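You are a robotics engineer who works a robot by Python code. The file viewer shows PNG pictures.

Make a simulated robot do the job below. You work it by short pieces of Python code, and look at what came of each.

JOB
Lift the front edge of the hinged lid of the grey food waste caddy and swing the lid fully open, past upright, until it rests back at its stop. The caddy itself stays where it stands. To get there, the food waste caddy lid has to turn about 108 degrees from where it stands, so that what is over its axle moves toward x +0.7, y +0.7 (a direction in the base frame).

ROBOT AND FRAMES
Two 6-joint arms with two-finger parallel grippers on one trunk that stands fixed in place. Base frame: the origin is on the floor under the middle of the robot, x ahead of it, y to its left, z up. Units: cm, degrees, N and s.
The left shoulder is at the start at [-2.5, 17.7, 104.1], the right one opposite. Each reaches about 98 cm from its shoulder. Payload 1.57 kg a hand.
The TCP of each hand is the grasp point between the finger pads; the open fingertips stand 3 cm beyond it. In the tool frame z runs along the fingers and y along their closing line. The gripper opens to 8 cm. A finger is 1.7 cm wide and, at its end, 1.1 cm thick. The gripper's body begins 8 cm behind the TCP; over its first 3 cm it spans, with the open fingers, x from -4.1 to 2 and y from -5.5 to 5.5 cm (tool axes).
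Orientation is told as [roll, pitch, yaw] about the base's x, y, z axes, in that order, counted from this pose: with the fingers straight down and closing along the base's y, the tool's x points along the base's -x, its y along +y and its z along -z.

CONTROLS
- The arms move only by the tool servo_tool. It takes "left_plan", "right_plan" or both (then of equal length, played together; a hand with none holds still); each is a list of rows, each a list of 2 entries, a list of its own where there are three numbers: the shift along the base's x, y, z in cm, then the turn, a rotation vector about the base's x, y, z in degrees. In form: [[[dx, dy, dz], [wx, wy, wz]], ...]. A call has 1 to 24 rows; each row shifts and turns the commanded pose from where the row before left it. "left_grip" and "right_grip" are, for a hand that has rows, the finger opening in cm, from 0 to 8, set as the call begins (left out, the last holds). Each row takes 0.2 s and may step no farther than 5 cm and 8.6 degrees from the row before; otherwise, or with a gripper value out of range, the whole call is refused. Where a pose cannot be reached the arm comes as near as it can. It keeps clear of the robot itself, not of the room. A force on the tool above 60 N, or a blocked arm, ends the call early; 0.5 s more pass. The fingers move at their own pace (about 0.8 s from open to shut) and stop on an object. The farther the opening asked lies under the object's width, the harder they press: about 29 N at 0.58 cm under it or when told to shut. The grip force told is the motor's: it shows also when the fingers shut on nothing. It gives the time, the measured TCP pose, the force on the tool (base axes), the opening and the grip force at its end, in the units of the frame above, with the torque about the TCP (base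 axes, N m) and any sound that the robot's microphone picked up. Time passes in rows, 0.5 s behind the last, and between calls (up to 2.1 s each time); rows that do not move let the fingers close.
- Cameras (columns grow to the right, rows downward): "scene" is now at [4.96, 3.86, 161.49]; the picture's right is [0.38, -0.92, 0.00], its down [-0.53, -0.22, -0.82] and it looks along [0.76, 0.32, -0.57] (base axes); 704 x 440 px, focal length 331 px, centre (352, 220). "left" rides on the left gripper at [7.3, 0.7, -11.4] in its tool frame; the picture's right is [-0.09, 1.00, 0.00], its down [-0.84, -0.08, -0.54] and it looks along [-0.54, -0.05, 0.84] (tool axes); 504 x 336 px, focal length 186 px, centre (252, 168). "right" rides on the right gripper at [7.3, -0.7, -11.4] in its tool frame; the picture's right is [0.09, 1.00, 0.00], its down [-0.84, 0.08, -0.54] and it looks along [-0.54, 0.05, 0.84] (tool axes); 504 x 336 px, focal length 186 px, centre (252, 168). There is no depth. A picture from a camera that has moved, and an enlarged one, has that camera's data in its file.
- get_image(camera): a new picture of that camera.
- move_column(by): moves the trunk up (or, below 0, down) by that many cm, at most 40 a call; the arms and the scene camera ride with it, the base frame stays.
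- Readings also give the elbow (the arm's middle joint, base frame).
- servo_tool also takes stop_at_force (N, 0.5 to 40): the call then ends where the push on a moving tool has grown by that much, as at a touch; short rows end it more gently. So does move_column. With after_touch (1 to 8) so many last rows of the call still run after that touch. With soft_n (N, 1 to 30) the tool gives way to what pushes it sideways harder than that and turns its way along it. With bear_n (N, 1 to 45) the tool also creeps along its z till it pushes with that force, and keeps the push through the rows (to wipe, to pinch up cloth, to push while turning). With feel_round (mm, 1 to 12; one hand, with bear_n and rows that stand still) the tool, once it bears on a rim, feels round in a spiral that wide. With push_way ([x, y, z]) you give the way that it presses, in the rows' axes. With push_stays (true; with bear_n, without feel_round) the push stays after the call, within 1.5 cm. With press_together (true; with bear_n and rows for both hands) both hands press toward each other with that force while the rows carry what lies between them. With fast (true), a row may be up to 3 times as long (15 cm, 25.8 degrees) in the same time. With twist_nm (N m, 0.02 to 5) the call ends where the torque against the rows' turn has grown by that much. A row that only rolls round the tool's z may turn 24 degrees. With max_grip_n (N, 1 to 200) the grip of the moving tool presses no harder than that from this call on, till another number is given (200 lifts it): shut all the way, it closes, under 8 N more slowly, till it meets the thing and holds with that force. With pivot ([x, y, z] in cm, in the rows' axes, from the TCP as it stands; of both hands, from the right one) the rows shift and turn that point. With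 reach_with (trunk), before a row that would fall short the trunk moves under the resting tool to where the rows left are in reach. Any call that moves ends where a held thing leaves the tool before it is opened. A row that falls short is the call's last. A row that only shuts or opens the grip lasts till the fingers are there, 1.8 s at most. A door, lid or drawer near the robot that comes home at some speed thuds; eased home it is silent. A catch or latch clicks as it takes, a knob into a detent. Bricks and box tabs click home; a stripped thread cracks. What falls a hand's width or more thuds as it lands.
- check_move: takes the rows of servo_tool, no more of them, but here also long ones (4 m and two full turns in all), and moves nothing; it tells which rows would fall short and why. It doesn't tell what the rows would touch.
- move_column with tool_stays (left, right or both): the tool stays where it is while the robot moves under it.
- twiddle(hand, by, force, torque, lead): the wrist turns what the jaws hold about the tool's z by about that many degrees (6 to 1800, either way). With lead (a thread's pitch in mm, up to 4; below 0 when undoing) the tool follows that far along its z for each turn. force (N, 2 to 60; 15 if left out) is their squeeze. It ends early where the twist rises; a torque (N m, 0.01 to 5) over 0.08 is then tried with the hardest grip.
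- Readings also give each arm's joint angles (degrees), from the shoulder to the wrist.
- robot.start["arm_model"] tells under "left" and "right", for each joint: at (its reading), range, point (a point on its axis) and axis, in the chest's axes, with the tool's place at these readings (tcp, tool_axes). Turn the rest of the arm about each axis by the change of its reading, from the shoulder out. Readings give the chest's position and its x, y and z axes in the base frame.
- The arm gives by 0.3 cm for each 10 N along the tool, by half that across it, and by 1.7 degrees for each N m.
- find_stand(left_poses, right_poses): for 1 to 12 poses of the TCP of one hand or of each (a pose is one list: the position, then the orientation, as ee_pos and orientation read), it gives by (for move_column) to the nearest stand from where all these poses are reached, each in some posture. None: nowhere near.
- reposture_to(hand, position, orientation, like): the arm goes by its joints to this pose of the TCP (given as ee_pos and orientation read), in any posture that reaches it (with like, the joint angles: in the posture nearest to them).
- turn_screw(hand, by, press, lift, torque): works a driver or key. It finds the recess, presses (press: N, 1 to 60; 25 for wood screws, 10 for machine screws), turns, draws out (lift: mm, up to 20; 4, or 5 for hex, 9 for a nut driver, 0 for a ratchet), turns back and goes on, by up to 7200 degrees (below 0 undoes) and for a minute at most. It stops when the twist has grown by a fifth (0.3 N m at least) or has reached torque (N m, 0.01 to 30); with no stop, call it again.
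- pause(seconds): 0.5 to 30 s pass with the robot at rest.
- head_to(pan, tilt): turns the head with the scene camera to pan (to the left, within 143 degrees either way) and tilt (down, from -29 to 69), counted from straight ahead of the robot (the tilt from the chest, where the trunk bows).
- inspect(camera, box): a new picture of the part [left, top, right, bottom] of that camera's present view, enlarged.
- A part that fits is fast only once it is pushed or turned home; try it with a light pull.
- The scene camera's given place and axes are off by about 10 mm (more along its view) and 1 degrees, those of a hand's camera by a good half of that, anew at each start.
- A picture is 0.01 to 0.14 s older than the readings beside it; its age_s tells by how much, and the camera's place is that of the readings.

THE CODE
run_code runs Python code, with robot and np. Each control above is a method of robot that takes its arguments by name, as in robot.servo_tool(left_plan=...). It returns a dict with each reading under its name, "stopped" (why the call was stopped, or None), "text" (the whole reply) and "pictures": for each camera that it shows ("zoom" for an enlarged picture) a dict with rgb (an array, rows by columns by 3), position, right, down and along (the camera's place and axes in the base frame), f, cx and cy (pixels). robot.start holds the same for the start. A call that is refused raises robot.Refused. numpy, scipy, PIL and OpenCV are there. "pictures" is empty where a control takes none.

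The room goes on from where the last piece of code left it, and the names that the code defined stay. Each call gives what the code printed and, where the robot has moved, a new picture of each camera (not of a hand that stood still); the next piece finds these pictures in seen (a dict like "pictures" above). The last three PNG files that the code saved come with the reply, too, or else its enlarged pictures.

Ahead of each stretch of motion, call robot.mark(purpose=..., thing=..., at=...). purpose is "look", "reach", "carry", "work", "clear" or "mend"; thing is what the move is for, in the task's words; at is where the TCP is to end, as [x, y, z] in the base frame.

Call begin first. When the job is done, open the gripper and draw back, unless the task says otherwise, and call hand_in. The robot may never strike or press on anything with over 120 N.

Request:
begin()

```text
The code runs in /workdir/runs/start0.
time_s: 0.0
left_ee_pos: [22.61, 34.53, 142.0]
left_orientation: [0.0, 0.0, 0.0]
left_contact_force: [0.2, 0.0, -0.2]
left_moment: [-0.01, -0.02, 0.0]
left_gripper_width: 7.99
left_finger_force: 0.0
left_joint angles: [40.0, 0.8, 0.0, 30.1, 3.0, 86.4, -40.1]
left_elbow: [0.49, 18.13, 138.39]
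right_ee_pos: [28.42, 3.72, 139.54]
right_orientation: [0.0, 0.0, 0.0]
right_contact_force: [-0.2, -0.3, 0.1]
right_moment: [0.0, 0.02, 0.02]
right_gripper_width: 8.01
right_finger_force: 0.0
right_joint angles: [-39.3, 9.1, 0.0, 35.4, -3.0, 86.4, 39.4]
right_elbow: [4.31, -14.2, 137.43]
trunk travel left (down, up): [-32.0, 0.7]
chest position: [-5.53, 0.01, 104.34]
chest axes: [[0.9966, 0.0004, -0.0818], [-0.0004, 1.0, 0.0], [0.0818, 0.0, 0.9966]]
head pan, tilt: [22.6, 34.9]
at 0 s; pictures: scene, right, left
```

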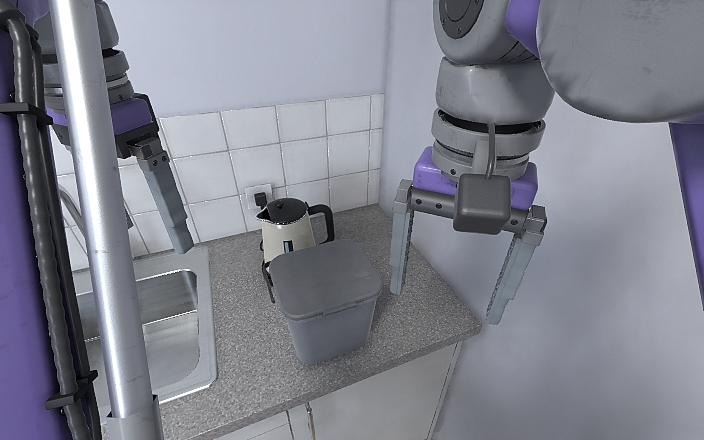

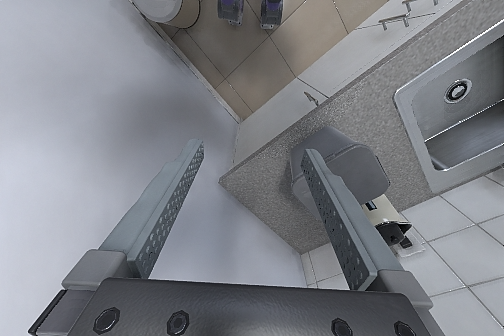

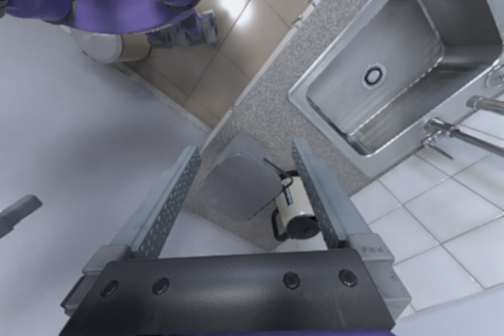

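```python
from PIL import Image
import json
S=robot.start
for k,v in S['pictures'].items():
    print(k,{a:(np.round(b,3).tolist() if a!='rgb' else b.shape) for a,b in v.items()})
print(S.keys())
print(S['arm_model'])
z1=robot.inspect(camera='scene',box=[240,185,420,375])
z2=robot.inspect(camera='left',box=[185,120,335,250])
z3=robot.inspect(camera='right',box=[280,110,430,260])
for z in (z1,z2,z3):
    v=z['pictures']['zoom']
    print({a:(np.round(b,3).tolist() if a!='rgb' else b.shape) for a,b in v.items()})
```

```text
scene {'position': [4.96, 3.86, 161.49], 'right': [0.385, -0.923, 0.0], 'down': [-0.528, -0.22, -0.82], 'along': [0.757, 0.315, -0.572], 'f': 330.8, 'cx': 352.0, 'cy': 220.0, 'age_s': 0.111, 'rgb': (440, 704, 3)}
right {'position': [21.13, 3.14, 151.03], 'right': [-0.093, 0.996, -0.001], 'down': [0.837, 0.079, 0.541], 'along': [0.539, 0.049, -0.841], 'f': 185.9, 'cx': 252.0, 'cy': 168.0, 'age_s': 0.113, 'rgb': (336, 504, 3)}
left {'position': [15.29, 35.25, 153.43], 'right': [0.091, 0.996, -0.001], 'down': [0.837, -0.076, 0.542], 'along': [0.54, -0.05, -0.84], 'f': 185.9, 'cx': 252.0, 'cy': 168.0, 'age_s': 0.12, 'rgb': (336, 504, 3)}
dict_keys(['stopped', 'text', 'time_s', 'left_ee_pos', 'left_orientation', 'left_contact_force', 'left_moment', 'left_gripper_width', 'left_finger_force', 'left_joint angles', 'left_elbow', 'right_ee_pos', 'right_orientation', 'right_contact_force', 'right_moment', 'right_gripper_width', 'right_finger_force', 'right_joint angles', 'right_elbow', 'trunk travel left (down, up)', 'chest position', 'chest axes', 'head pan, tilt', 'pictures', 'arm_model'])
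{'left': {'at': [39.99, 0.83, 0.0, 30.1, 3.02, 86.4, -40.06], 'range': [[-129.0, 129.0], [-52.0, 84.0], [0.0, 0.0], [28.0, 167.0], [-164.0, 164.0], [-115.0, 115.0], [-172.0, 172.0]], 'point': [[3.0, 17.66, -16.19], [3.0, 17.66, 0.0], [3.12, 17.75, 10.3], [3.38, 17.98, 34.32], [15.56, 28.19, 61.72], [23.22, 34.61, 61.72], [23.75, 34.61, 55.25]], 'axis': [[0.0, 0.0, 1.0], [0.0, 0.0, 0.0], [0.0, 0.0, 0.0], [0.0, 0.0, 0.0], [-0.7662, -0.6426, 0.0], [-0.6417, 0.7651, -0.0527], [-0.0819, 0.0, 0.9967]], 'slides': [False, False, False, False, False, False, False], 'tcp': [25.02, 34.61, 39.8], 'tool_axes': [[-0.9966, -0.0004, -0.0819], [-0.0004, 1.0, 0.0], [0.0819, 0.0, -0.9967]]}, 'right': {'at': [-39.3, 9.07, 0.0, 35.36, -2.98, 86.36, 39.38], 'range': [[-129.0, 129.0], [-52.0, 84.0], [0.0, 0.0], [28.0, 167.0], [-164.0, 164.0], [-115.0, 115.0], [-172.0, 172.0]], 'point': [[3.0, -17.66, -16.19], [3.0, -17.66, 0.0], [4.26, -16.63, 10.17], [7.18, -14.23, 33.89], [21.37, -2.62, 59.73], [29.11, 3.72, 59.73], [29.64, 3.72, 53.25]], 'axis': [[0.0, 0.0, -1.0], [0.0, 0.0, 0.0], [0.0, 0.0, 0.0], [0.0, 0.0, 0.0], [0.7738, 0.6335, 0.0], [-0.6326, 0.7727, -0.052], [0.082, 0.0, -0.9966]], 'slides': [False, False, False, False, False, False, False], 'tcp': [30.91, 3.72, 37.8], 'tool_axes': [[-0.9966, -0.0004, -0.082], [-0.0004, 1.0, 0.0], [0.082, 0.0, -0.9966]]}}
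{'position': [4.96, 3.86, 161.49], 'right': [0.385, -0.923, 0.0], 'down': [-0.528, -0.22, -0.82], 'along': [0.757, 0.315, -0.572], 'f': 766.1, 'cx': 402.9, 'cy': 81.1, 'age_s': 0.111, 'rgb': (440, 704, 3)}
{'position': [15.29, 35.25, 153.43], 'right': [0.091, 0.996, -0.001], 'down': [0.837, -0.076, 0.542], 'along': [0.54, -0.05, -0.84], 'f': 480.5, 'cx': 231.3, 'cy': 124.1, 'age_s': 0.12, 'rgb': (336, 504, 3)}
{'position': [21.13, 3.14, 151.03], 'right': [-0.093, 0.996, -0.001], 'down': [0.837, 0.079, 0.541], 'along': [0.539, 0.049, -0.841], 'f': 416.4, 'cx': 21.3, 'cy': 129.9, 'age_s': 0.113, 'rgb': (336, 504, 3)}
at 0 s; pictures: 002_zoom.png, 003_zoom.png, 004_zoom.png
```

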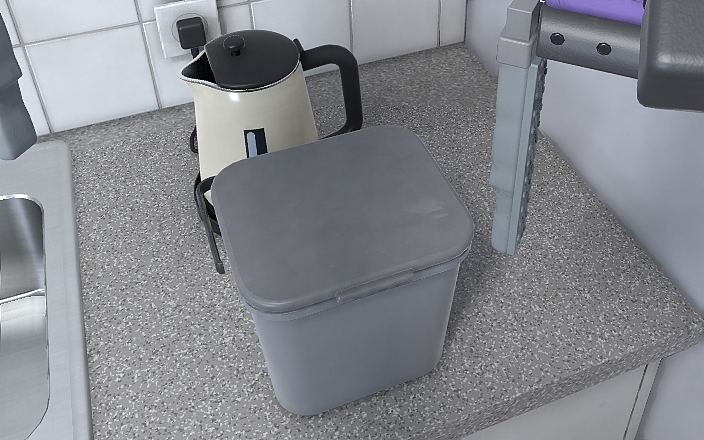

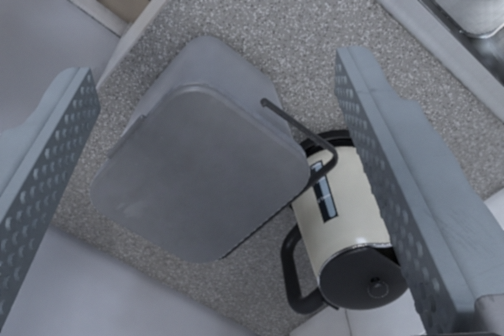

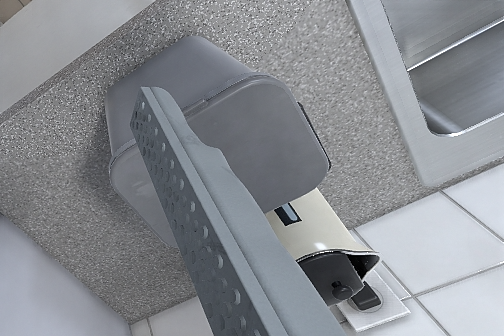

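```python
zs=robot.inspect(camera='scene',box=[262,232,392,328])['pictures']['zoom']
zl=robot.inspect(camera='left',box=[195,140,295,226])['pictures']['zoom']
zr=robot.inspect(camera='right',box=[300,125,400,205])['pictures']['zoom']
def up(v,name,s=2):
    im=Image.fromarray(v['rgb']); im=im.resize((im.width*s,im.height*s),Image.LANCZOS); im.save(name)
up(zs,'zs.png');up(zl,'zl.png');up(zr,'zr.png')
for v in (zs,zl,zr):
    print({a:(np.round(b,3).tolist() if a!='rgb' else b.shape) for a,b in v.items()})
```

```text
{'position': [4.96, 3.86, 161.49], 'right': [0.385, -0.923, 0.0], 'down': [-0.528, -0.22, -0.82], 'along': [0.757, 0.315, -0.572], 'f': 1516.2, 'cx': 466.6, 'cy': -55.0, 'age_s': 0.111, 'rgb': (440, 704, 3)}
{'position': [15.29, 35.25, 153.43], 'right': [0.091, 0.996, -0.001], 'down': [0.837, -0.076, 0.542], 'along': [0.54, -0.05, -0.84], 'f': 726.3, 'cx': 279.3, 'cy': 109.4, 'age_s': 0.12, 'rgb': (336, 504, 3)}
{'position': [21.13, 3.14, 151.03], 'right': [-0.093, 0.996, -0.001], 'down': [0.837, 0.079, 0.541], 'along': [0.539, 0.049, -0.841], 'f': 780.8, 'cx': -159.6, 'cy': 180.6, 'age_s': 0.113, 'rgb': (336, 504, 3)}
at 0 s; pictures: zs.png, zl.png, zr.png
```

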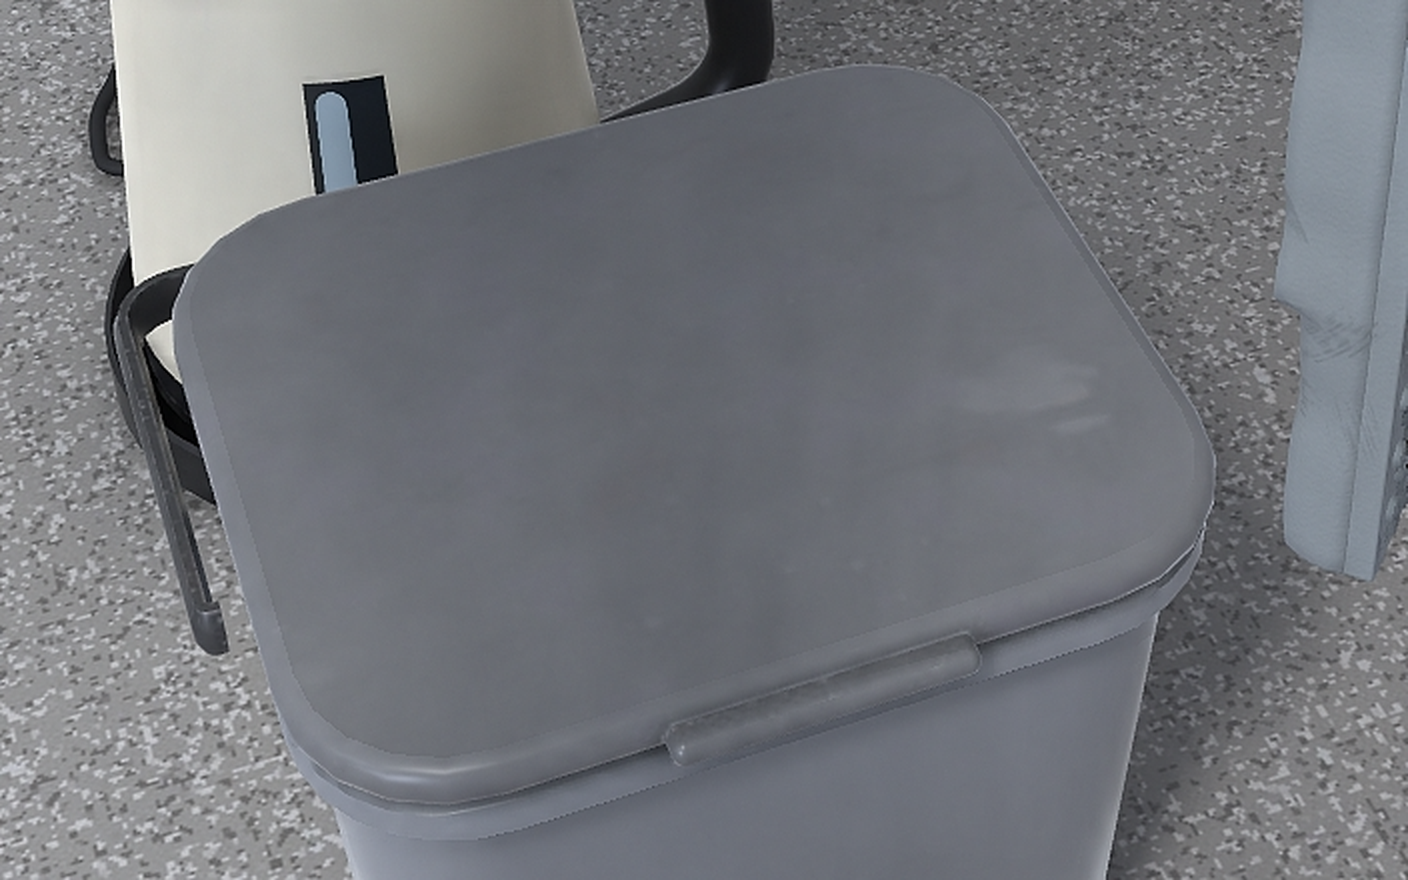

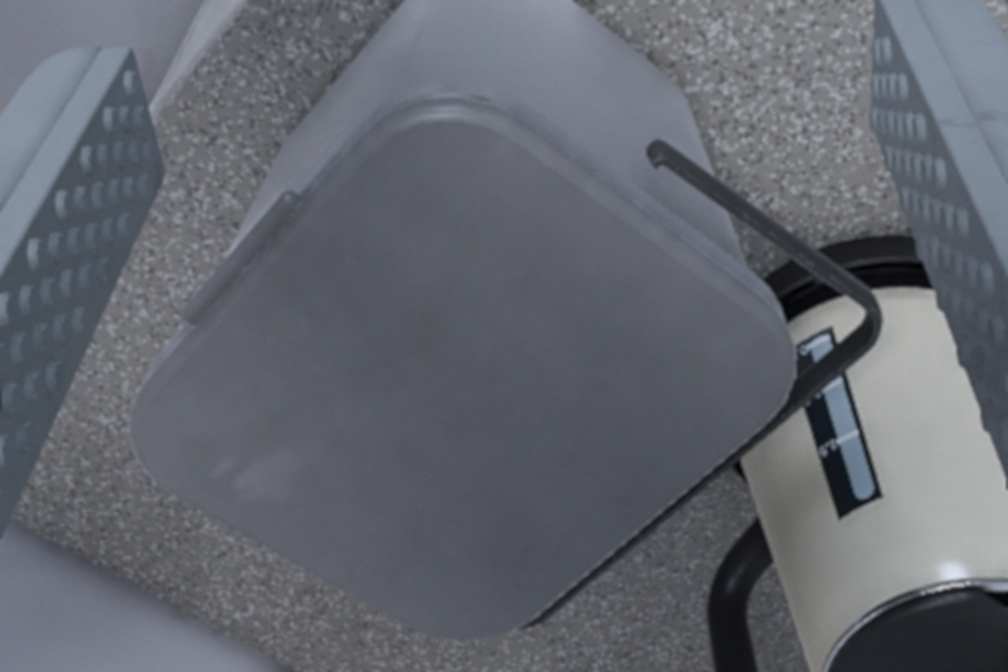

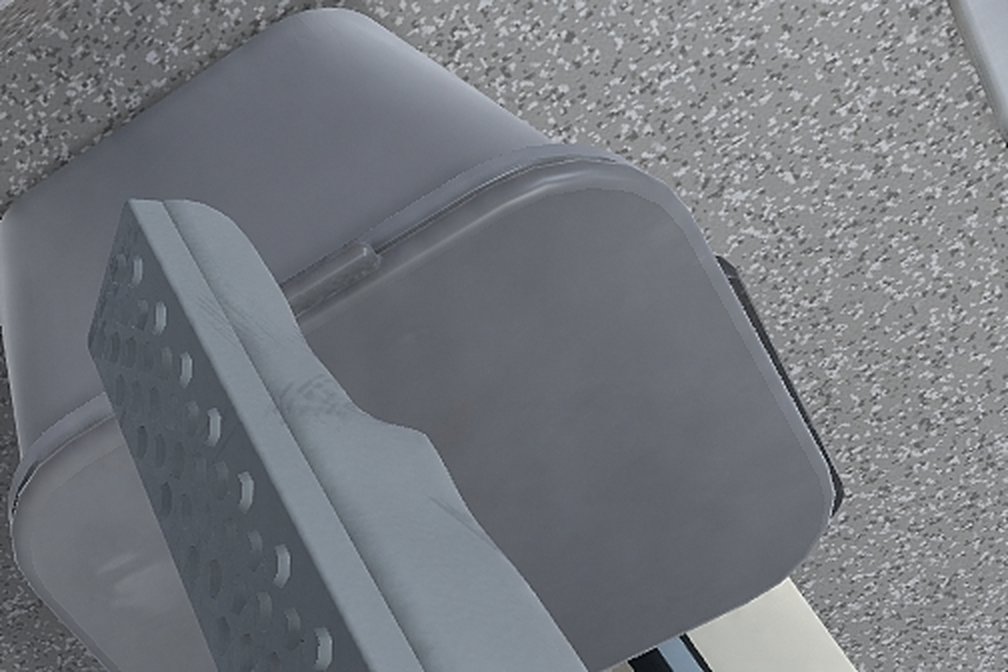

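```python
def ray(v,u,w,s=1):
    u/=s;w/=s
    d=np.array(v['along'])+np.array(v['right'])*(u-v['cx'])/v['f']+np.array(v['down'])*(w-v['cy'])/v['f']
    return np.array(v['position'],float),d/np.linalg.norm(d)
def tri(rs):
    A=np.zeros((3,3));b=np.zeros(3)
    for p,d in rs:
        M=np.eye(3)-np.outer(d,d);A+=M;b+=M@p
    x=np.linalg.solve(A,b)
    return x,[round(float(np.linalg.norm(np.cross(x-p,d))),2) for p,d in rs]
def proj(v,X,s=1):
    d=np.array(X)-np.array(v['position'])
    z=d@np.array(v['along'])
    return np.stack([(v['cx']+v['f']*(d@np.array(v['right']))/z)*s,(v['cy']+v['f']*(d@np.array(v['down']))/z)*s],-1)
def onz(r,z):
    p,d=r;return p+d*(z-p[2])/d[2]
np.set_printoptions(precision=2,suppress=True)
print('tab left',tri([ray(zs,675,750,2),ray(zl,289,192,2),ray(zr,368,246,2)]))
print('tab left root',tri([ray(zs,668,727,2),ray(zl,301,199,2),ray(zr,381,263,2)]))
print('tab right',tri([ray(zs,978,655,2),ray(zl,184,316,2)]))
print('handle pivot',tri([ray(zs,210,635,2),ray(zl,657,153,2),ray(zr,724,266,2)]))
print('kettle gauge top l',tri([ray(zs,304,85,2),ray(zl,882,496,2)]))
print('kettle gauge top r',tri([ray(zs,383,76,2),ray(zl,840,518,2)]))
Z1=z1['pictures']['zoom'];Z2=z2['pictures']['zoom'];Z3=z3['pictures']['zoom']
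print('kettle knob',tri([ray(Z1,234,42),ray(Z2,378,289),ray(Z3,341,293)]))
P=S['pictures']
print('counter corner',tri([ray(P['scene'],482,324),ray(P['right'],219,179)]))
print('sink corner',tri([ray(P['scene'],215,384),ray(P['right'],394,93),ray(P['left'],289,95)]))
```

```text
tab left (array([ 39.89,  24.03, 112.59]), [0.04, 0.19, 0.24])
tab left root (array([ 40.21,  24.4 , 112.76]), [0.08, 0.29, 0.33])
tab right (array([ 44.49,  19.34, 112.48]), [0.03, 0.03])
handle pivot (array([ 40.97,  36.3 , 109.77]), [0.26, 0.03, 0.28])
kettle gauge top l (array([ 58.  ,  44.56, 109.81]), [0.08, 0.08])
kettle gauge top r (array([ 59.32,  42.9 , 109.62]), [0.11, 0.11])
kettle knob (array([ 63.11,  47.95, 117.31]), [0.04, 0.4, 0.37])
counter corner (array([ 56.42,  -4.13, 103.87]), [0.1, 0.1])
sink corner (array([28.34, 45.31, 93.19]), [0.34, 0.26, 0.13])
at 0 s; pictures: none, as the robot has not moved
```

```python
import cv2
def ortho(v,z,o,a,b,ra,rb,res=25):
    # image columns along b (to right), rows along -a
    A=np.arange(ra[1],ra[0],-1/res);B=np.arange(rb[0],rb[1],1/res)
    BB,AA=np.meshgrid(B,A)
    X=np.array([o[0],o[1],z])+AA[...,None]*a+BB[...,None]*b
    uv=proj(v,X).astype(np.float32)-0.5
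    im=cv2.remap(v['rgb'],uv[...,0],uv[...,1],cv2.INTER_CUBIC)
    im=np.clip((im.astype(float)-50)*2,0,255).astype(np.uint8)
    for k in range(int(np.ceil(ra[0])),int(ra[1])+1):
        if k%2==0:
            y=int((ra[1]-k)*res);cv2.line(im,(0,y),(12,y),(255,255,0),1);cv2.putText(im,str(k),(14,y+4),0,0.4,(255,255,0),1)
            for j in range(int(np.ceil(rb[0])),int(rb[1])+1):
                if j%2==0: cv2.circle(im,(int((j-rb[0])*res),y),1,(255,255,0),-1)
    for j in range(int(np.ceil(rb[0])),int(rb[1])+1):
        if j%2==0:
            x=int((j-rb[0])*res);cv2.putText(im,str(j),(x-6,14),0,0.4,(255,255,0),1)
    return im
th=np.radians(45)
a=np.array([np.cos(th),np.sin(th),0]);b=np.array([np.sin(th),-np.cos(th),0])
o=np.array([42.2,21.7,0])
for n,v in (('s',zs),('l',zl),('r',zr)):
    Image.fromarray(ortho(v,113.3,o,a,b,(-4,24),(-14,14),30)).save('o%s.png'%n)
```

```text
at 0 s; pictures: os.png, ol.png, or.png
```

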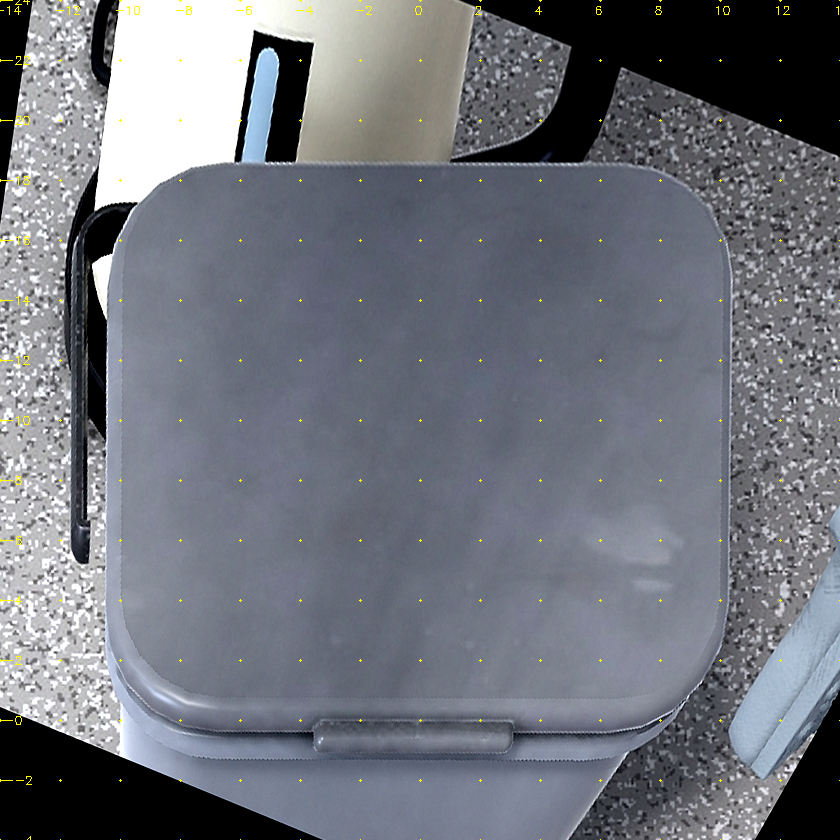

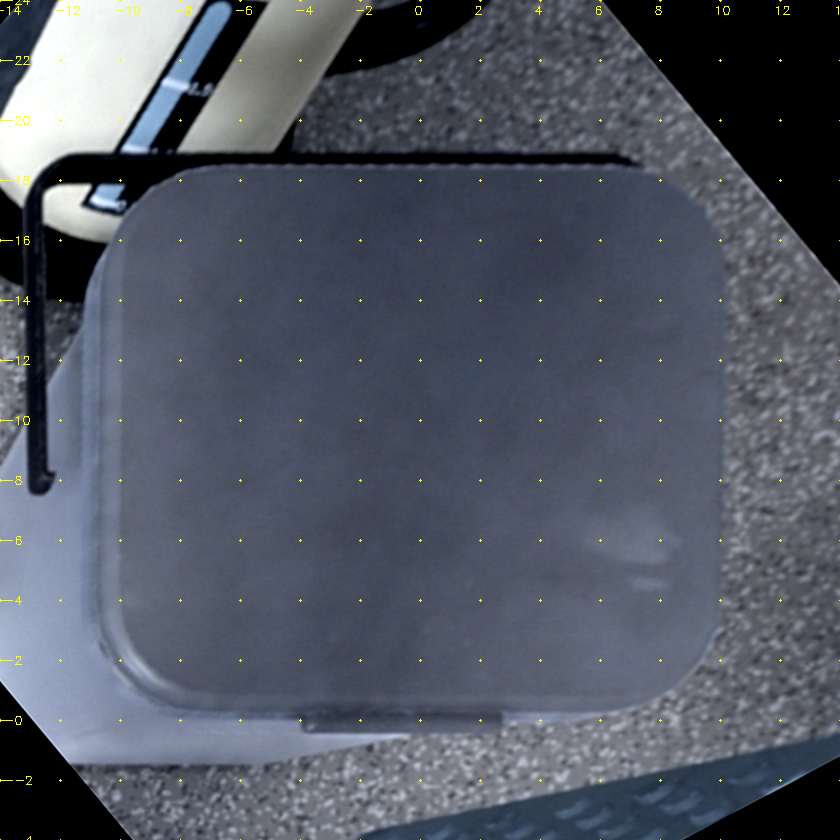

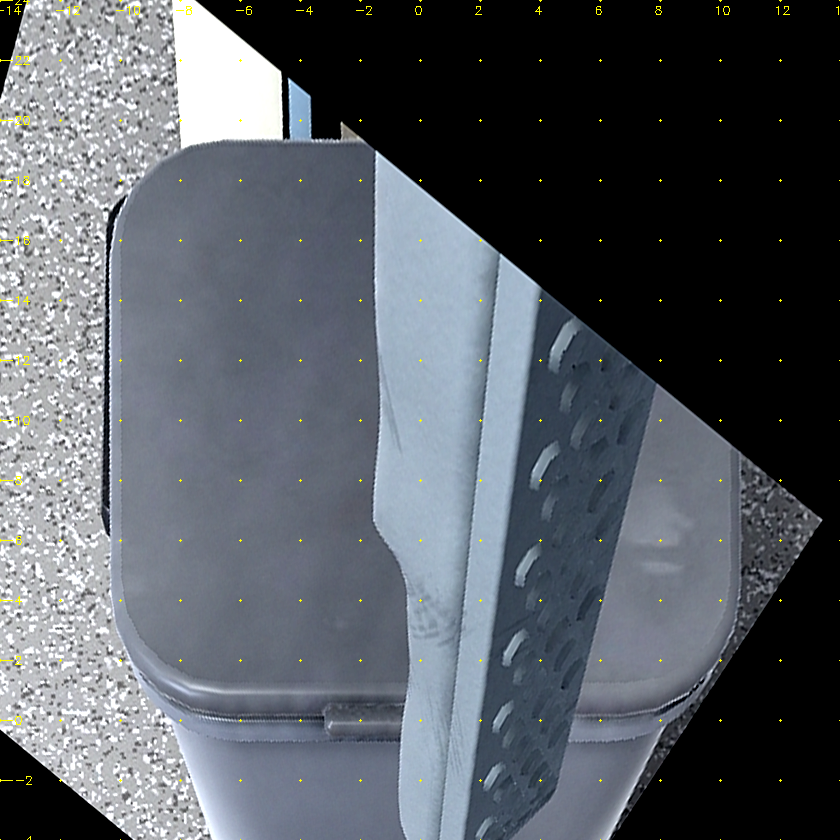

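```python
from scipy.spatial.transform import Rotation as Rot, Slerp
zh=np.array([0,0,1.])
R0=np.diag([-1.,1,-1])
def Rori(o_): return Rot.from_euler('xyz',o_,degrees=True).as_matrix()@R0
def ori(R): return Rot.from_matrix(R@R0.T).as_euler('xyz',degrees=True)
def W(aa,bb,zz): return o+aa*a+bb*b+zz*zh
def ab(X): X=np.array(X)-o; return np.array([X@a,X@b,X[2]])
def Rtool(phi,psi):
    p=np.radians(phi);s=np.radians(psi)
    t=np.cos(p)*a-np.sin(p)*zh; u=np.sin(p)*a+np.cos(p)*zh
    z=np.cos(s)*t+np.sin(s)*b
    return np.stack([np.cross(u,z),u,z],1)
G=3.2
def tcp_from_corner(L,R,g=G):  # leading corner of the lower pad
    return L-R@np.array([0.8,-g/2,3.0])
def row(p0,R0_,p1,R1): return [(np.array(p1)-p0).tolist(),Rot.from_matrix(R1@R0_.T).as_rotvec(degrees=True).tolist()]
H=np.array([18.8,112.4]);RT=19.1
def lidpt(al,rho,n,bb=0):
    r=np.radians(al)
    return W(H[0]-rho*np.cos(r)+n*np.sin(r),bb,H[1]+rho*np.sin(r)+n*np.cos(r))
p0=np.array(S['left_ee_pos']);Rs=Rori(S['left_orientation'])
for phi0,psi in ((20,25),(25,20),(30,20)):
    poses=[]
    R=Rtool(phi0,psi)
    poses.append((tcp_from_corner(W(-3.5,-1,112.5),R),R))
    poses.append((tcp_from_corner(W(0.2,-1,111.9),R),R))
    for al,e in ((15,1.2),(30,2),(45,2.6),(60,3),(75,3.2),(90,3.2),(108,3.2)):
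        R=Rtool(phi0+(60-phi0)*al/108,psi)
        poses.append((tcp_from_corner(lidpt(al,RT-e,0,-1),R),R))
    rows=[];pp,RR=p0,Rs
    for p,R in poses: rows.append(row(pp,RR,p,R));pp,RR=p,R
    r=robot.check_move(left_plan=rows)
    print(phi0,psi,r['text'])
    print(poses[0][0],ori(poses[0][1]),poses[-1][0],ori(poses[-1][1]))
print(r.keys())
```

```text
20 25 every row is in reach
[ 36.99  18.67 115.05] [ 71.74  -8.31 -68.66] [ 57.78  39.46 130.97] [ 32.5  -21.47 -58.12]
25 20 every row is in reach
[ 37.32  18.62 115.26] [ 66.34  -8.31 -63.26] [ 57.95  39.26 131.  ] [ 31.57 -17.23 -55.31]
30 20 every row is in reach
[ 37.5   18.8  115.43] [ 61.52  -9.85 -62.5 ] [ 57.95  39.26 131.  ] [ 31.57 -17.23 -55.31]
dict_keys(['stopped', 'text', 'every row is in reach', 'pictures'])
at 0 s; pictures: scene
```

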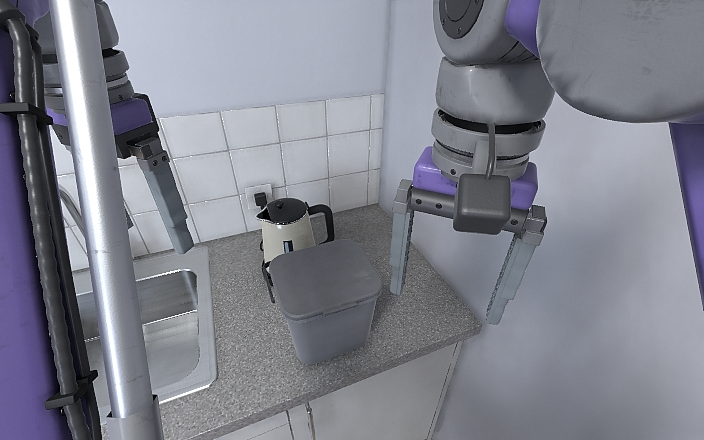

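```python
def totool(X,p,R): return R.T@(X-p)
def onplane(r,p,n):
    q,d=r;return q+d*((p-q)@n)/(d@n)
for uv in ((133,48),(163,170)):
    print('left',totool(onplane(ray(zl,*uv,2),p0-4*Rs[:,1],Rs[:,1]),p0,Rs))
pr=np.array(S['right_ee_pos'])
for uv in ((129,199),(88,345)):
    print('right',totool(onplane(ray(zr,*uv,2),pr+4*Rs[:,1],Rs[:,1]),pr,Rs))
C=np.array(S['chest position']);CA=np.array(S['chest axes']).T
def ik(p,R):
    w=CA.T@(p-22.0*R[:,2]-C)-np.array([3,17.66,0])
    j1=np.arctan2(w[1],w[0]);r=np.hypot(w[0],w[1])-10;h=w[2];d=np.hypot(r,h)
    A=np.arccos(np.clip((34.3**2+d*d-31.7**2)/(2*34.3*d),-1,1));j2=np.arctan2(r,h)-A
    j4=np.arctan2(r-34.3*np.sin(j2),h-34.3*np.cos(j2))
    e=np.array([np.cos(j1),np.sin(j1),0]);z=CA.T@R[:,2];s=np.cross(zh,e)
    j6=np.arccos(z@e);j5=np.arctan2(-z@s,-z[2])
    return np.degrees([j1,j2,j4,j5,j6]),d
rf=np.array([pr+[0,5.3,k] for k in np.arange(-3,9,1.)]+[pr+[0,6,k] for k in np.arange(9,26,1.)]+[pr+[4,5.5,k] for k in np.arange(8,14,1.)])
def clear(p,R):
    pts=np.array([p-k*R[:,2] for k in np.arange(8,23,1.)])
    return np.min(np.linalg.norm(pts[:,None]-rf[None],axis=2))
print(ik(p0,Rs))
for phi0,ps0,ps1 in ((22,20,30),(22,12,32)):
  print()
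  for al,e in ((0,-3),(0,.5),(15,1.2),(30,2),(45,2.6),(60,3),(75,3.2),(90,3.2),(108,3.2)):
    R=Rtool(phi0+(60-phi0)*al/108,ps0+(ps1-ps0)*min(1,al/45))
    p=tcp_from_corner(lidpt(al,RT-e,0,-1),R)
    print(al,p,p-22*R[:,2],*ik(p,R),round(clear(p,R),1))
```

```text
left [ 1.44 -4.    1.38]
left [ 0.11 -4.    1.28]
right [1.33 4.   1.09]
right [-0.23  4.    1.1 ]
(array([39.86,  0.76, 29.97,  3.01, 86.4 ]), np.float64(63.870617899050465))

0 [ 37.36  18.66 115.04] [ 18.49  10.43 122.79] [-20.46 -35.81 103.63 -66.94  45.77] 23.008248274302556 16.7
0 [ 39.84  21.14 115.04] [ 20.96  12.91 122.79] [-12.3  -31.86 105.71 -63.12  38.37] 24.008609085787853 16.1
15 [ 40.83  22.38 119.86] [ 21.97  15.85 129.12] [ -4.68 -34.05  92.66 -46.51  30.5 ] 29.687922080056076 12.0
30 [ 42.67  24.47 123.93] [ 23.97  19.74 134.51] [  4.91 -30.74  84.56 -18.65  25.63] 35.3819101364184 11.8
45 [ 44.99  27.04 127.17] [ 26.57  24.18 138.86] [ 13.94 -24.45  79.46  10.51  27.96] 40.72724929406562 15.3
60 [ 47.75  29.8  129.56] [ 30.14  27.75 142.58] [ 18.88 -16.17  75.22  19.5   33.8 ] 46.136308394021974 18.8
75 [ 50.74  32.8  131.06] [ 34.02  31.63 145.31] [22.86 -7.   71.58 24.54 39.87] 51.109318302528024 22.6
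90 [ 53.87  35.93 131.66] [ 38.11  35.72 147.01] [25.98  2.96 68.06 27.37 45.81] 55.649197432596964 27.1
108 [ 57.61  39.67 130.92] [ 43.1   40.71 147.42] [28.75 15.85 63.97 29.2  52.61] 60.27686270264924 33.2

0 [ 37.66  18.35 115.05] [ 20.32   7.48 123.11] [-25.67 -29.36 106.64 -69.37  58.58] 24.84068469320877 15.6
0 [ 40.14  20.83 115.05] [ 22.79   9.95 123.11] [-18.06 -26.4  107.82 -67.41  51.51] 25.779716863016315 14.6
15 [ 40.99  22.19 119.87] [ 22.91  14.07 129.43] [ -8.81 -31.79  93.3  -53.58  38.  ] 30.514694402319 10.3
30 [ 42.71  24.41 123.94] [ 24.2   19.22 134.64] [  3.64 -30.38  84.5  -23.35  26.94] 35.58939654847659 11.2
45 [ 44.93  27.13 127.15] [ 26.27  24.96 138.6 ] [ 15.69 -24.66  79.89  17.92  28.16] 40.43888327728096 16.1
60 [ 47.69  29.89 129.54] [ 29.82  28.51 142.29] [ 20.38 -16.34  75.76  25.12  34.38] 45.84535832673537 19.5
75 [ 50.68  32.89 131.04] [ 33.68  32.37 144.99] [24.14 -7.17 72.21 28.99 40.56] 50.81681561181581 23.3
90 [ 53.81  36.01 131.64] [ 37.75  36.44 146.67] [27.08  2.75 68.8  31.06 46.48] 55.35572233619062 27.8
108 [ 57.55  39.75 130.89] [ 42.71  41.4  147.05] [29.68 15.52 64.87 32.3  53.2 ] 59.98272452332867 33.8
at 0 s; pictures: none, as the robot has not moved
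```

```python
f1=robot.inspect(camera='scene',box=[370,170,570,335])['pictures']['zoom']
f2=robot.inspect(camera='left',box=[110,120,370,280])['pictures']['zoom']
f3=robot.inspect(camera='scene',box=[100,130,240,265])['pictures']['zoom']
up(f1,'f1.png');up(f2,'f2.png');up(f3,'f3.png')
```

```text
at 0 s; pictures: f1.png, f2.png, f3.png
```

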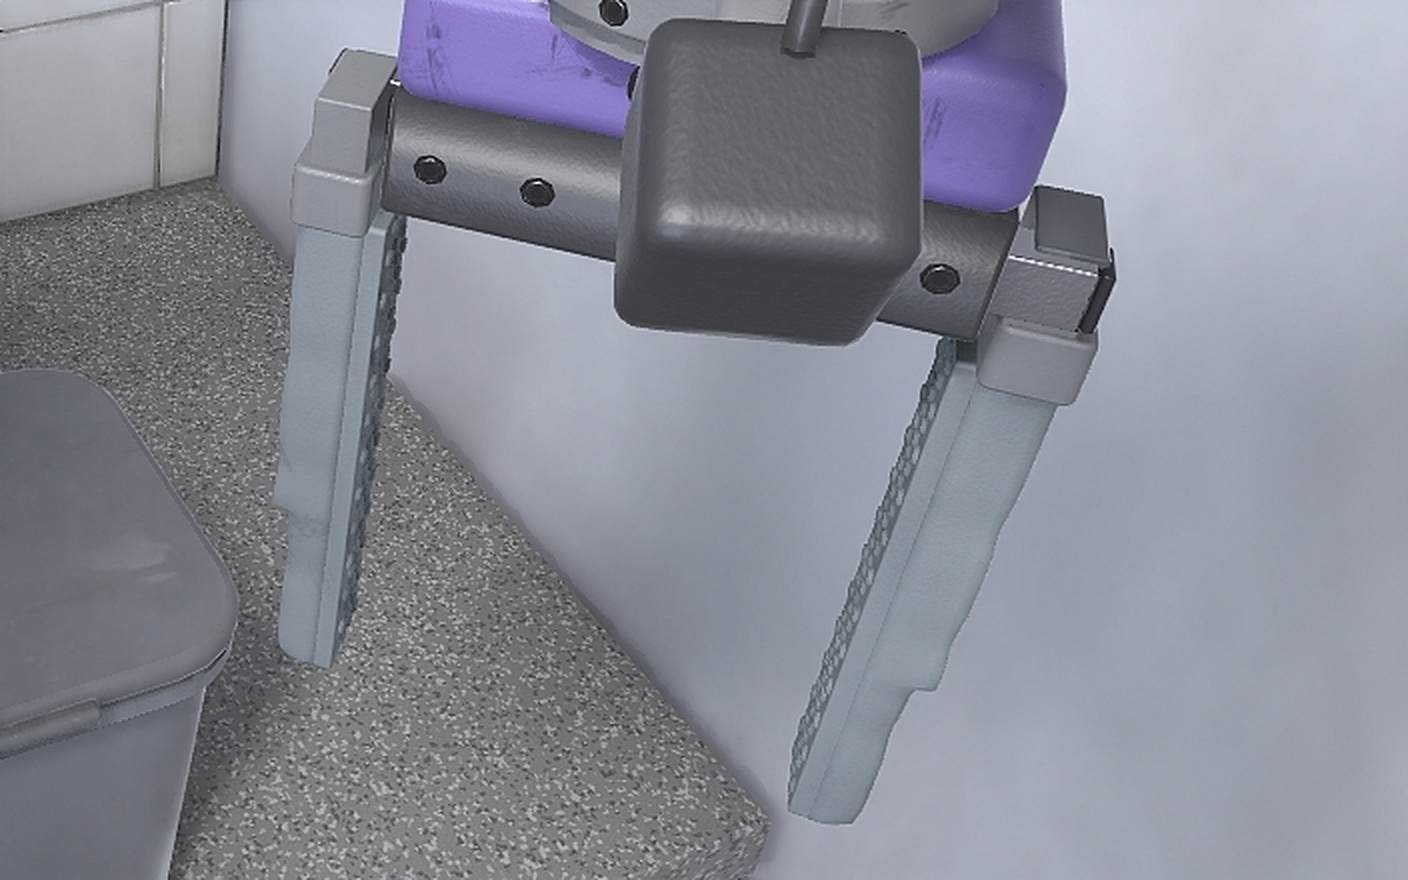

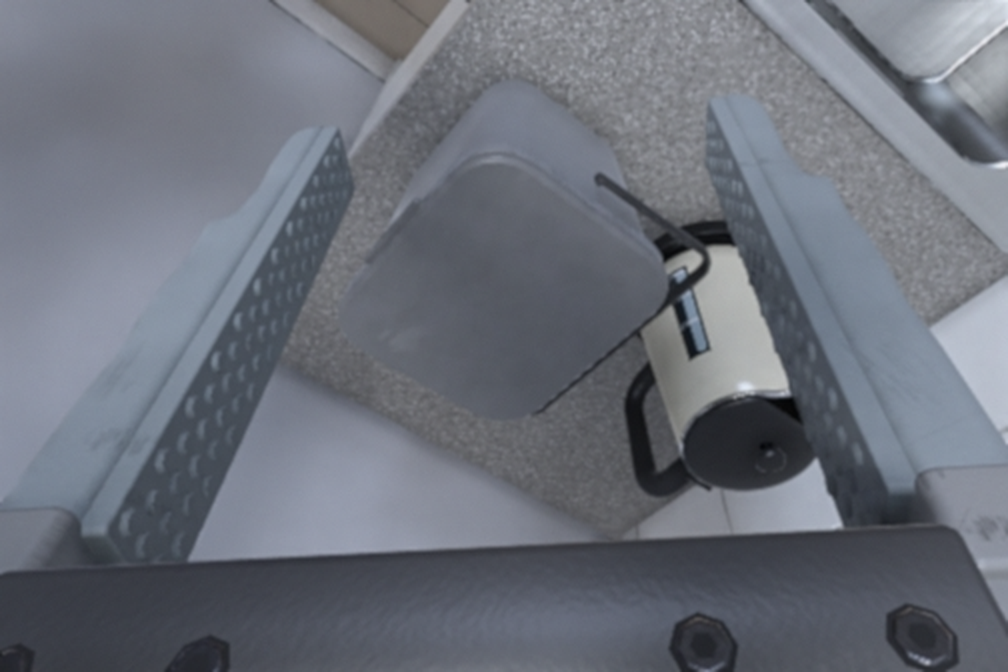

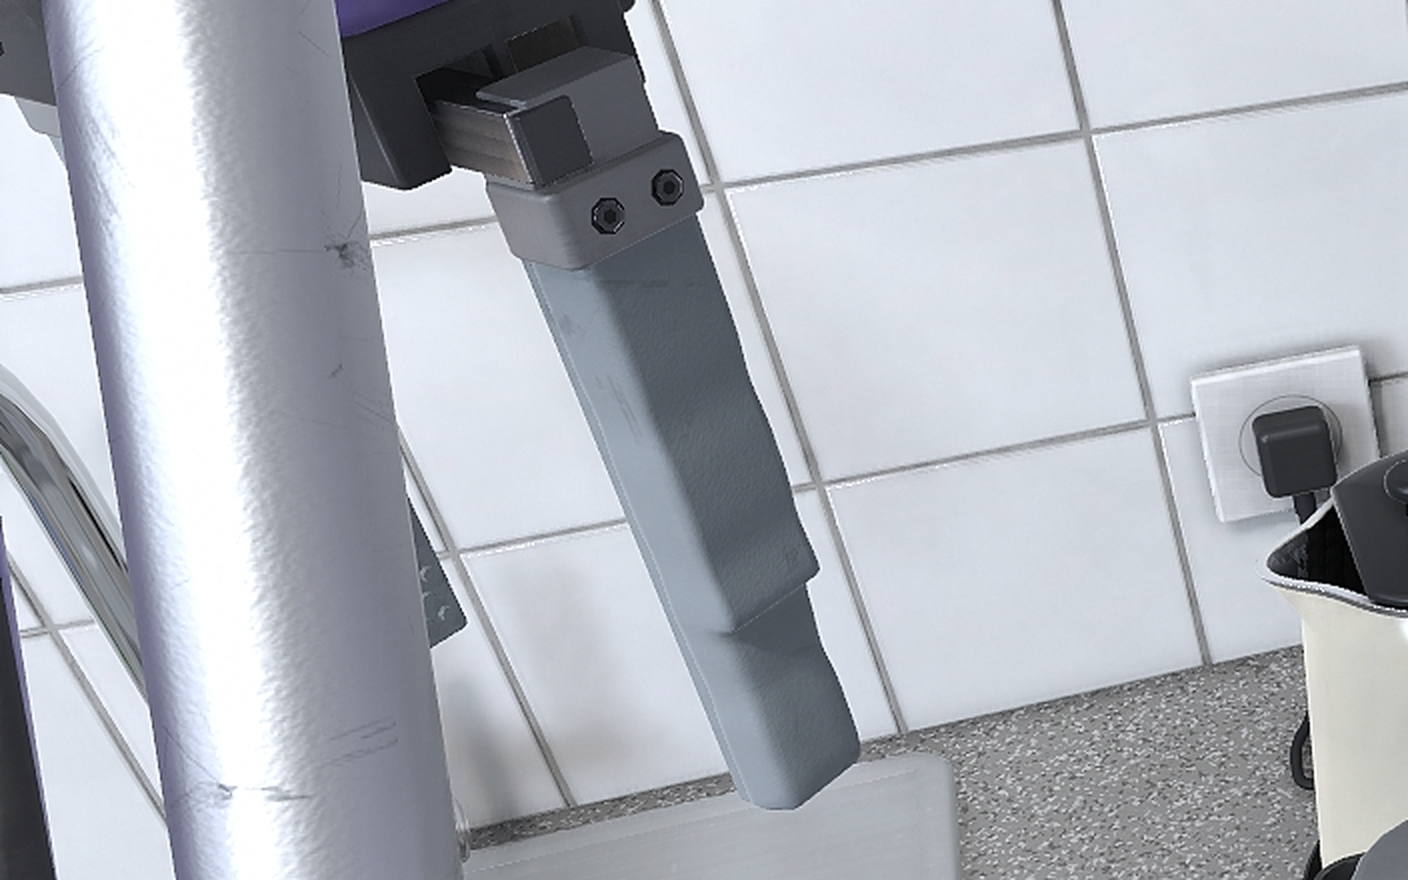

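```python
for uv in ((338,127),(354,187),(712,98),(706,163)):
    print('left cam z=3',totool(onz(ray(f2,*uv,2),p0[2]-3),p0,Rs))
for uv in ((338,127),(104,536),(712,98),(895,497)):
    print('left cam x=.85',totool(onplane(ray(f2,*uv,2),p0+.85*Rs[:,0],Rs[:,0]),p0,Rs))
for uv in ((331,667),(386,228),(788,810),(958,372)):
    print('scene right x=.85',totool(onplane(ray(f1,*uv,2),pr+.85*Rs[:,0],Rs[:,0]),pr,Rs))
X,e=tri([ray(f1,331,667,2),ray(zr,129,199,2)]);print(totool(X,pr,Rs),e)
X,e=tri([ray(f3,466,625,2),ray(f2,706,163,2)]);print(totool(X,p0,Rs),e)
```

```text
left cam z=3 [ 0.71 -4.63  3.  ]
left cam z=3 [-0.84 -4.64  3.  ]
left cam z=3 [0.66 3.6  3.  ]
left cam z=3 [-0.94  3.51  3.  ]
left cam x=.85 [ 0.85 -4.51  2.69]
left cam x=.85 [ 0.85 -4.56 -6.94]
left cam x=.85 [0.85 3.52 2.58]
left cam x=.85 [ 0.85  3.52 -7.  ]
scene right x=.85 [0.85 4.42 2.81]
scene right x=.85 [ 0.85  4.39 -6.96]
scene right x=.85 [ 0.85 -3.65  2.94]
scene right x=.85 [ 0.85 -3.8  -6.64]
[0.45 4.61 3.13] [0.14, 0.14]
[-0.53  3.36  2.21] [0.04, 0.04]
at 0 s; pictures: none, as the robot has not moved
```

```python
def ease(n):
    t=np.arange(1,n+1)/n
    return 0.5*t+0.5*(3*t*t-2*t**3)
def seg(pa,Ra,pb,Rb,n):
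    sl=Slerp([0,1],Rot.from_matrix([Ra,Rb]))
    return [(pa+(pb-pa)*s,sl(min(s,1)).as_matrix()) for s in ease(n)]
cur=[p0.copy(),Rs.copy()]
def mkrows(poses):
    rows=[];pp,RR=cur
    for p,R in poses: rows.append(row(pp,RR,p,R));pp,RR=p,R
    return rows
def go(poses,**kw):
    r=robot.servo_tool(left_plan=mkrows(poses),**kw)
    cur[:]=poses[-1]
    if r['stopped']: cur[:]=[np.array(r['left_ee_pos']),Rori(r['left_orientation'])]
    print(r['text']);print('cmd',poses[-1][0],ori(poses[-1][1]))
    return r
PHI0,PSI0=22,15
R1=Rtool(PHI0,PSI0);p1=tcp_from_corner(W(-3.2,-1,111.9),R1)
poses=seg(p0,Rs,p1,R1,16)
cl=min(clear(p,R) for p,R in poses)
rows=mkrows(poses)
print(cl,max(np.linalg.norm(r[0]) for r in rows),max(np.linalg.norm(r[1]) for r in rows))
for p,R in poses[::3]: print(ik(p,R), ab(p+R@[0.8,4,3]))
c=robot.check_move(left_plan=rows);print(c['text'])
if 'every row is in reach' in c['text'] and cl>10:
    robot.mark(purpose='reach',thing='front edge of the food waste caddy lid',at=tcp_from_corner(W(0.3,-1,111.7),R1).tolist())
    r1=go(poses,left_grip=G)
```

```text
8.560536081306369 2.736595893303375 6.69654082857092
(array([37.31, -3.29, 33.34,  2.03, 83.77]), np.float64(62.66151356027573)) [ -2.31 -25.46 138.13]
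(array([ 24.59, -16.7 ,  44.46,  -4.82,  72.9 ]), np.float64(56.83586024328335)) [ -1.47 -21.5  134.3 ]
(array([  6.25, -28.72,  57.34, -20.44,  63.1 ]), np.float64(48.27725848366537)) [ -0.71 -16.06 129.49]
(array([-10.66, -35.93,  73.12, -41.08,  59.19]), np.float64(38.36016968818828)) [ -0.43 -10.08 124.54]
(array([-20.29, -36.27,  91.  , -58.09,  56.91]), np.float64(29.401134829123702)) [ -0.67  -4.68 120.15]
(array([-23.7 , -31.34, 106.74, -68.63,  53.75]), np.float64(23.735113214915444)) [ -1.1   -1.   117.09]
every row is in reach
at 0 s; pictures: scene
```

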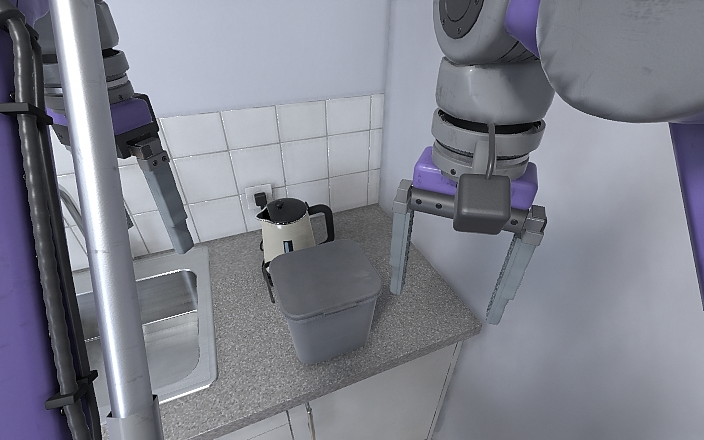

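```python
ss=ease(16)
poses=[(p+4*s*(1-s)*(-3*b-3.5*zh),R) for (p,R),s in zip(seg(p0,Rs,p1,R1,16),ss)]
cl=min(clear(p,R) for p,R in poses)
rows=mkrows(poses)
print(cl,max(np.linalg.norm(r[0]) for r in rows))
c=robot.check_move(left_plan=rows);print(c['text'])
if 'every row is in reach' in c['text'] and cl>10:
    robot.mark(purpose='reach',thing='front edge of the food waste caddy lid',at=tcp_from_corner(W(0.3,-1,111.7),R1).tolist())
    r1=go(poses,left_grip=G)
```

```text
11.72393084508141 2.7651089101427093
every row is in reach
time_s: 3.7
left_ee_pos: [37.8, 18.58, 114.46]
left_orientation: [69.0, -5.4, -58.8]
left_contact_force: [-0.6, 0.6, -0.9]
left_moment: [0.02, 0.01, 0.0]
left_gripper_width: 3.19
left_finger_force: 0.1
left_joint angles: [-23.7, -31.0, 0.0, 107.2, -69.0, 53.9, -4.5]
left_elbow: [-16.07, 24.85, 134.7]
right_ee_pos: [28.42, 3.72, 139.54]
right_orientation: [0.0, 0.0, 0.1]
right_contact_force: [-0.1, 0.3, 0.5]
right_moment: [-0.02, 0.01, 0.02]
right_gripper_width: 8.01
right_finger_force: 0.0
right_joint angles: [-39.3, 9.1, 0.0, 35.4, -3.0, 86.4, 39.4]
right_elbow: [4.31, -14.2, 137.43]
left joints allow a turn about the tool's z of: [160.0, -170.0]
trunk travel left (down, up): [-32.0, 0.7]
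chest position: [-5.53, 0.01, 104.34]
chest axes: [[0.9967, 0.0, -0.0817], [0.0, 1.0, 0.0], [0.0817, 0.0, 0.9967]]
head pan, tilt: [22.6, 34.9]
cmd [ 37.62  18.54 114.55] [ 68.68  -5.56 -58.95]
at 4 s; pictures: scene, left
```

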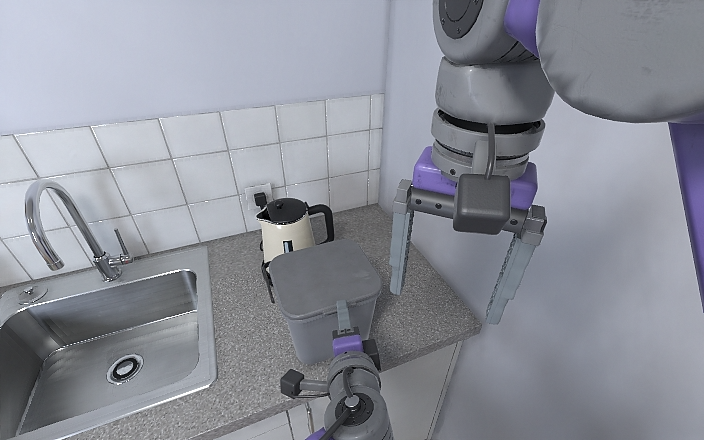

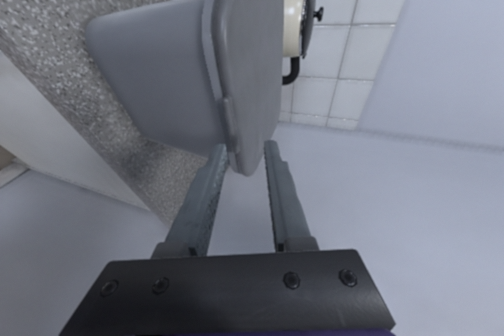

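```python
q=robot.inspect(camera='left',box=[175,80,305,180]);g1=q['pictures']['zoom'];print(q['text'])
g2=robot.inspect(camera='scene',box=[285,270,402,350])['pictures']['zoom']
g3=robot.inspect(camera='left',box=[190,85,280,165])['pictures']['zoom']
L1=seen['left']
def up2(v,name,s=2,lo=50,k=2):
    im=Image.fromarray(np.clip((v['rgb'].astype(float)-lo)*k,0,255).astype(np.uint8)); im=im.resize((im.width*s,im.height*s),Image.LANCZOS); im.save(name)
up2(g3,'g3.png',3);up2(g2,'g2.png');up2(L1,'L1.png',3)
print({k:v for k,v in g1.items() if k!='rgb'})
```

```text
3.36 times; it has an f, cx and cy of its own
{'position': array([ 24.65,  19.81, 118.7 ]), 'right': array([0.31, 0.18, 0.93]), 'down': array([-0.03, -0.98,  0.2 ]), 'along': array([ 0.95, -0.09, -0.29]), 'f': 624.6, 'cx': 292.3, 'cy': 295.7, 'age_s': 0.107}
at 4 s; pictures: g3.png, g2.png, L1.png
```

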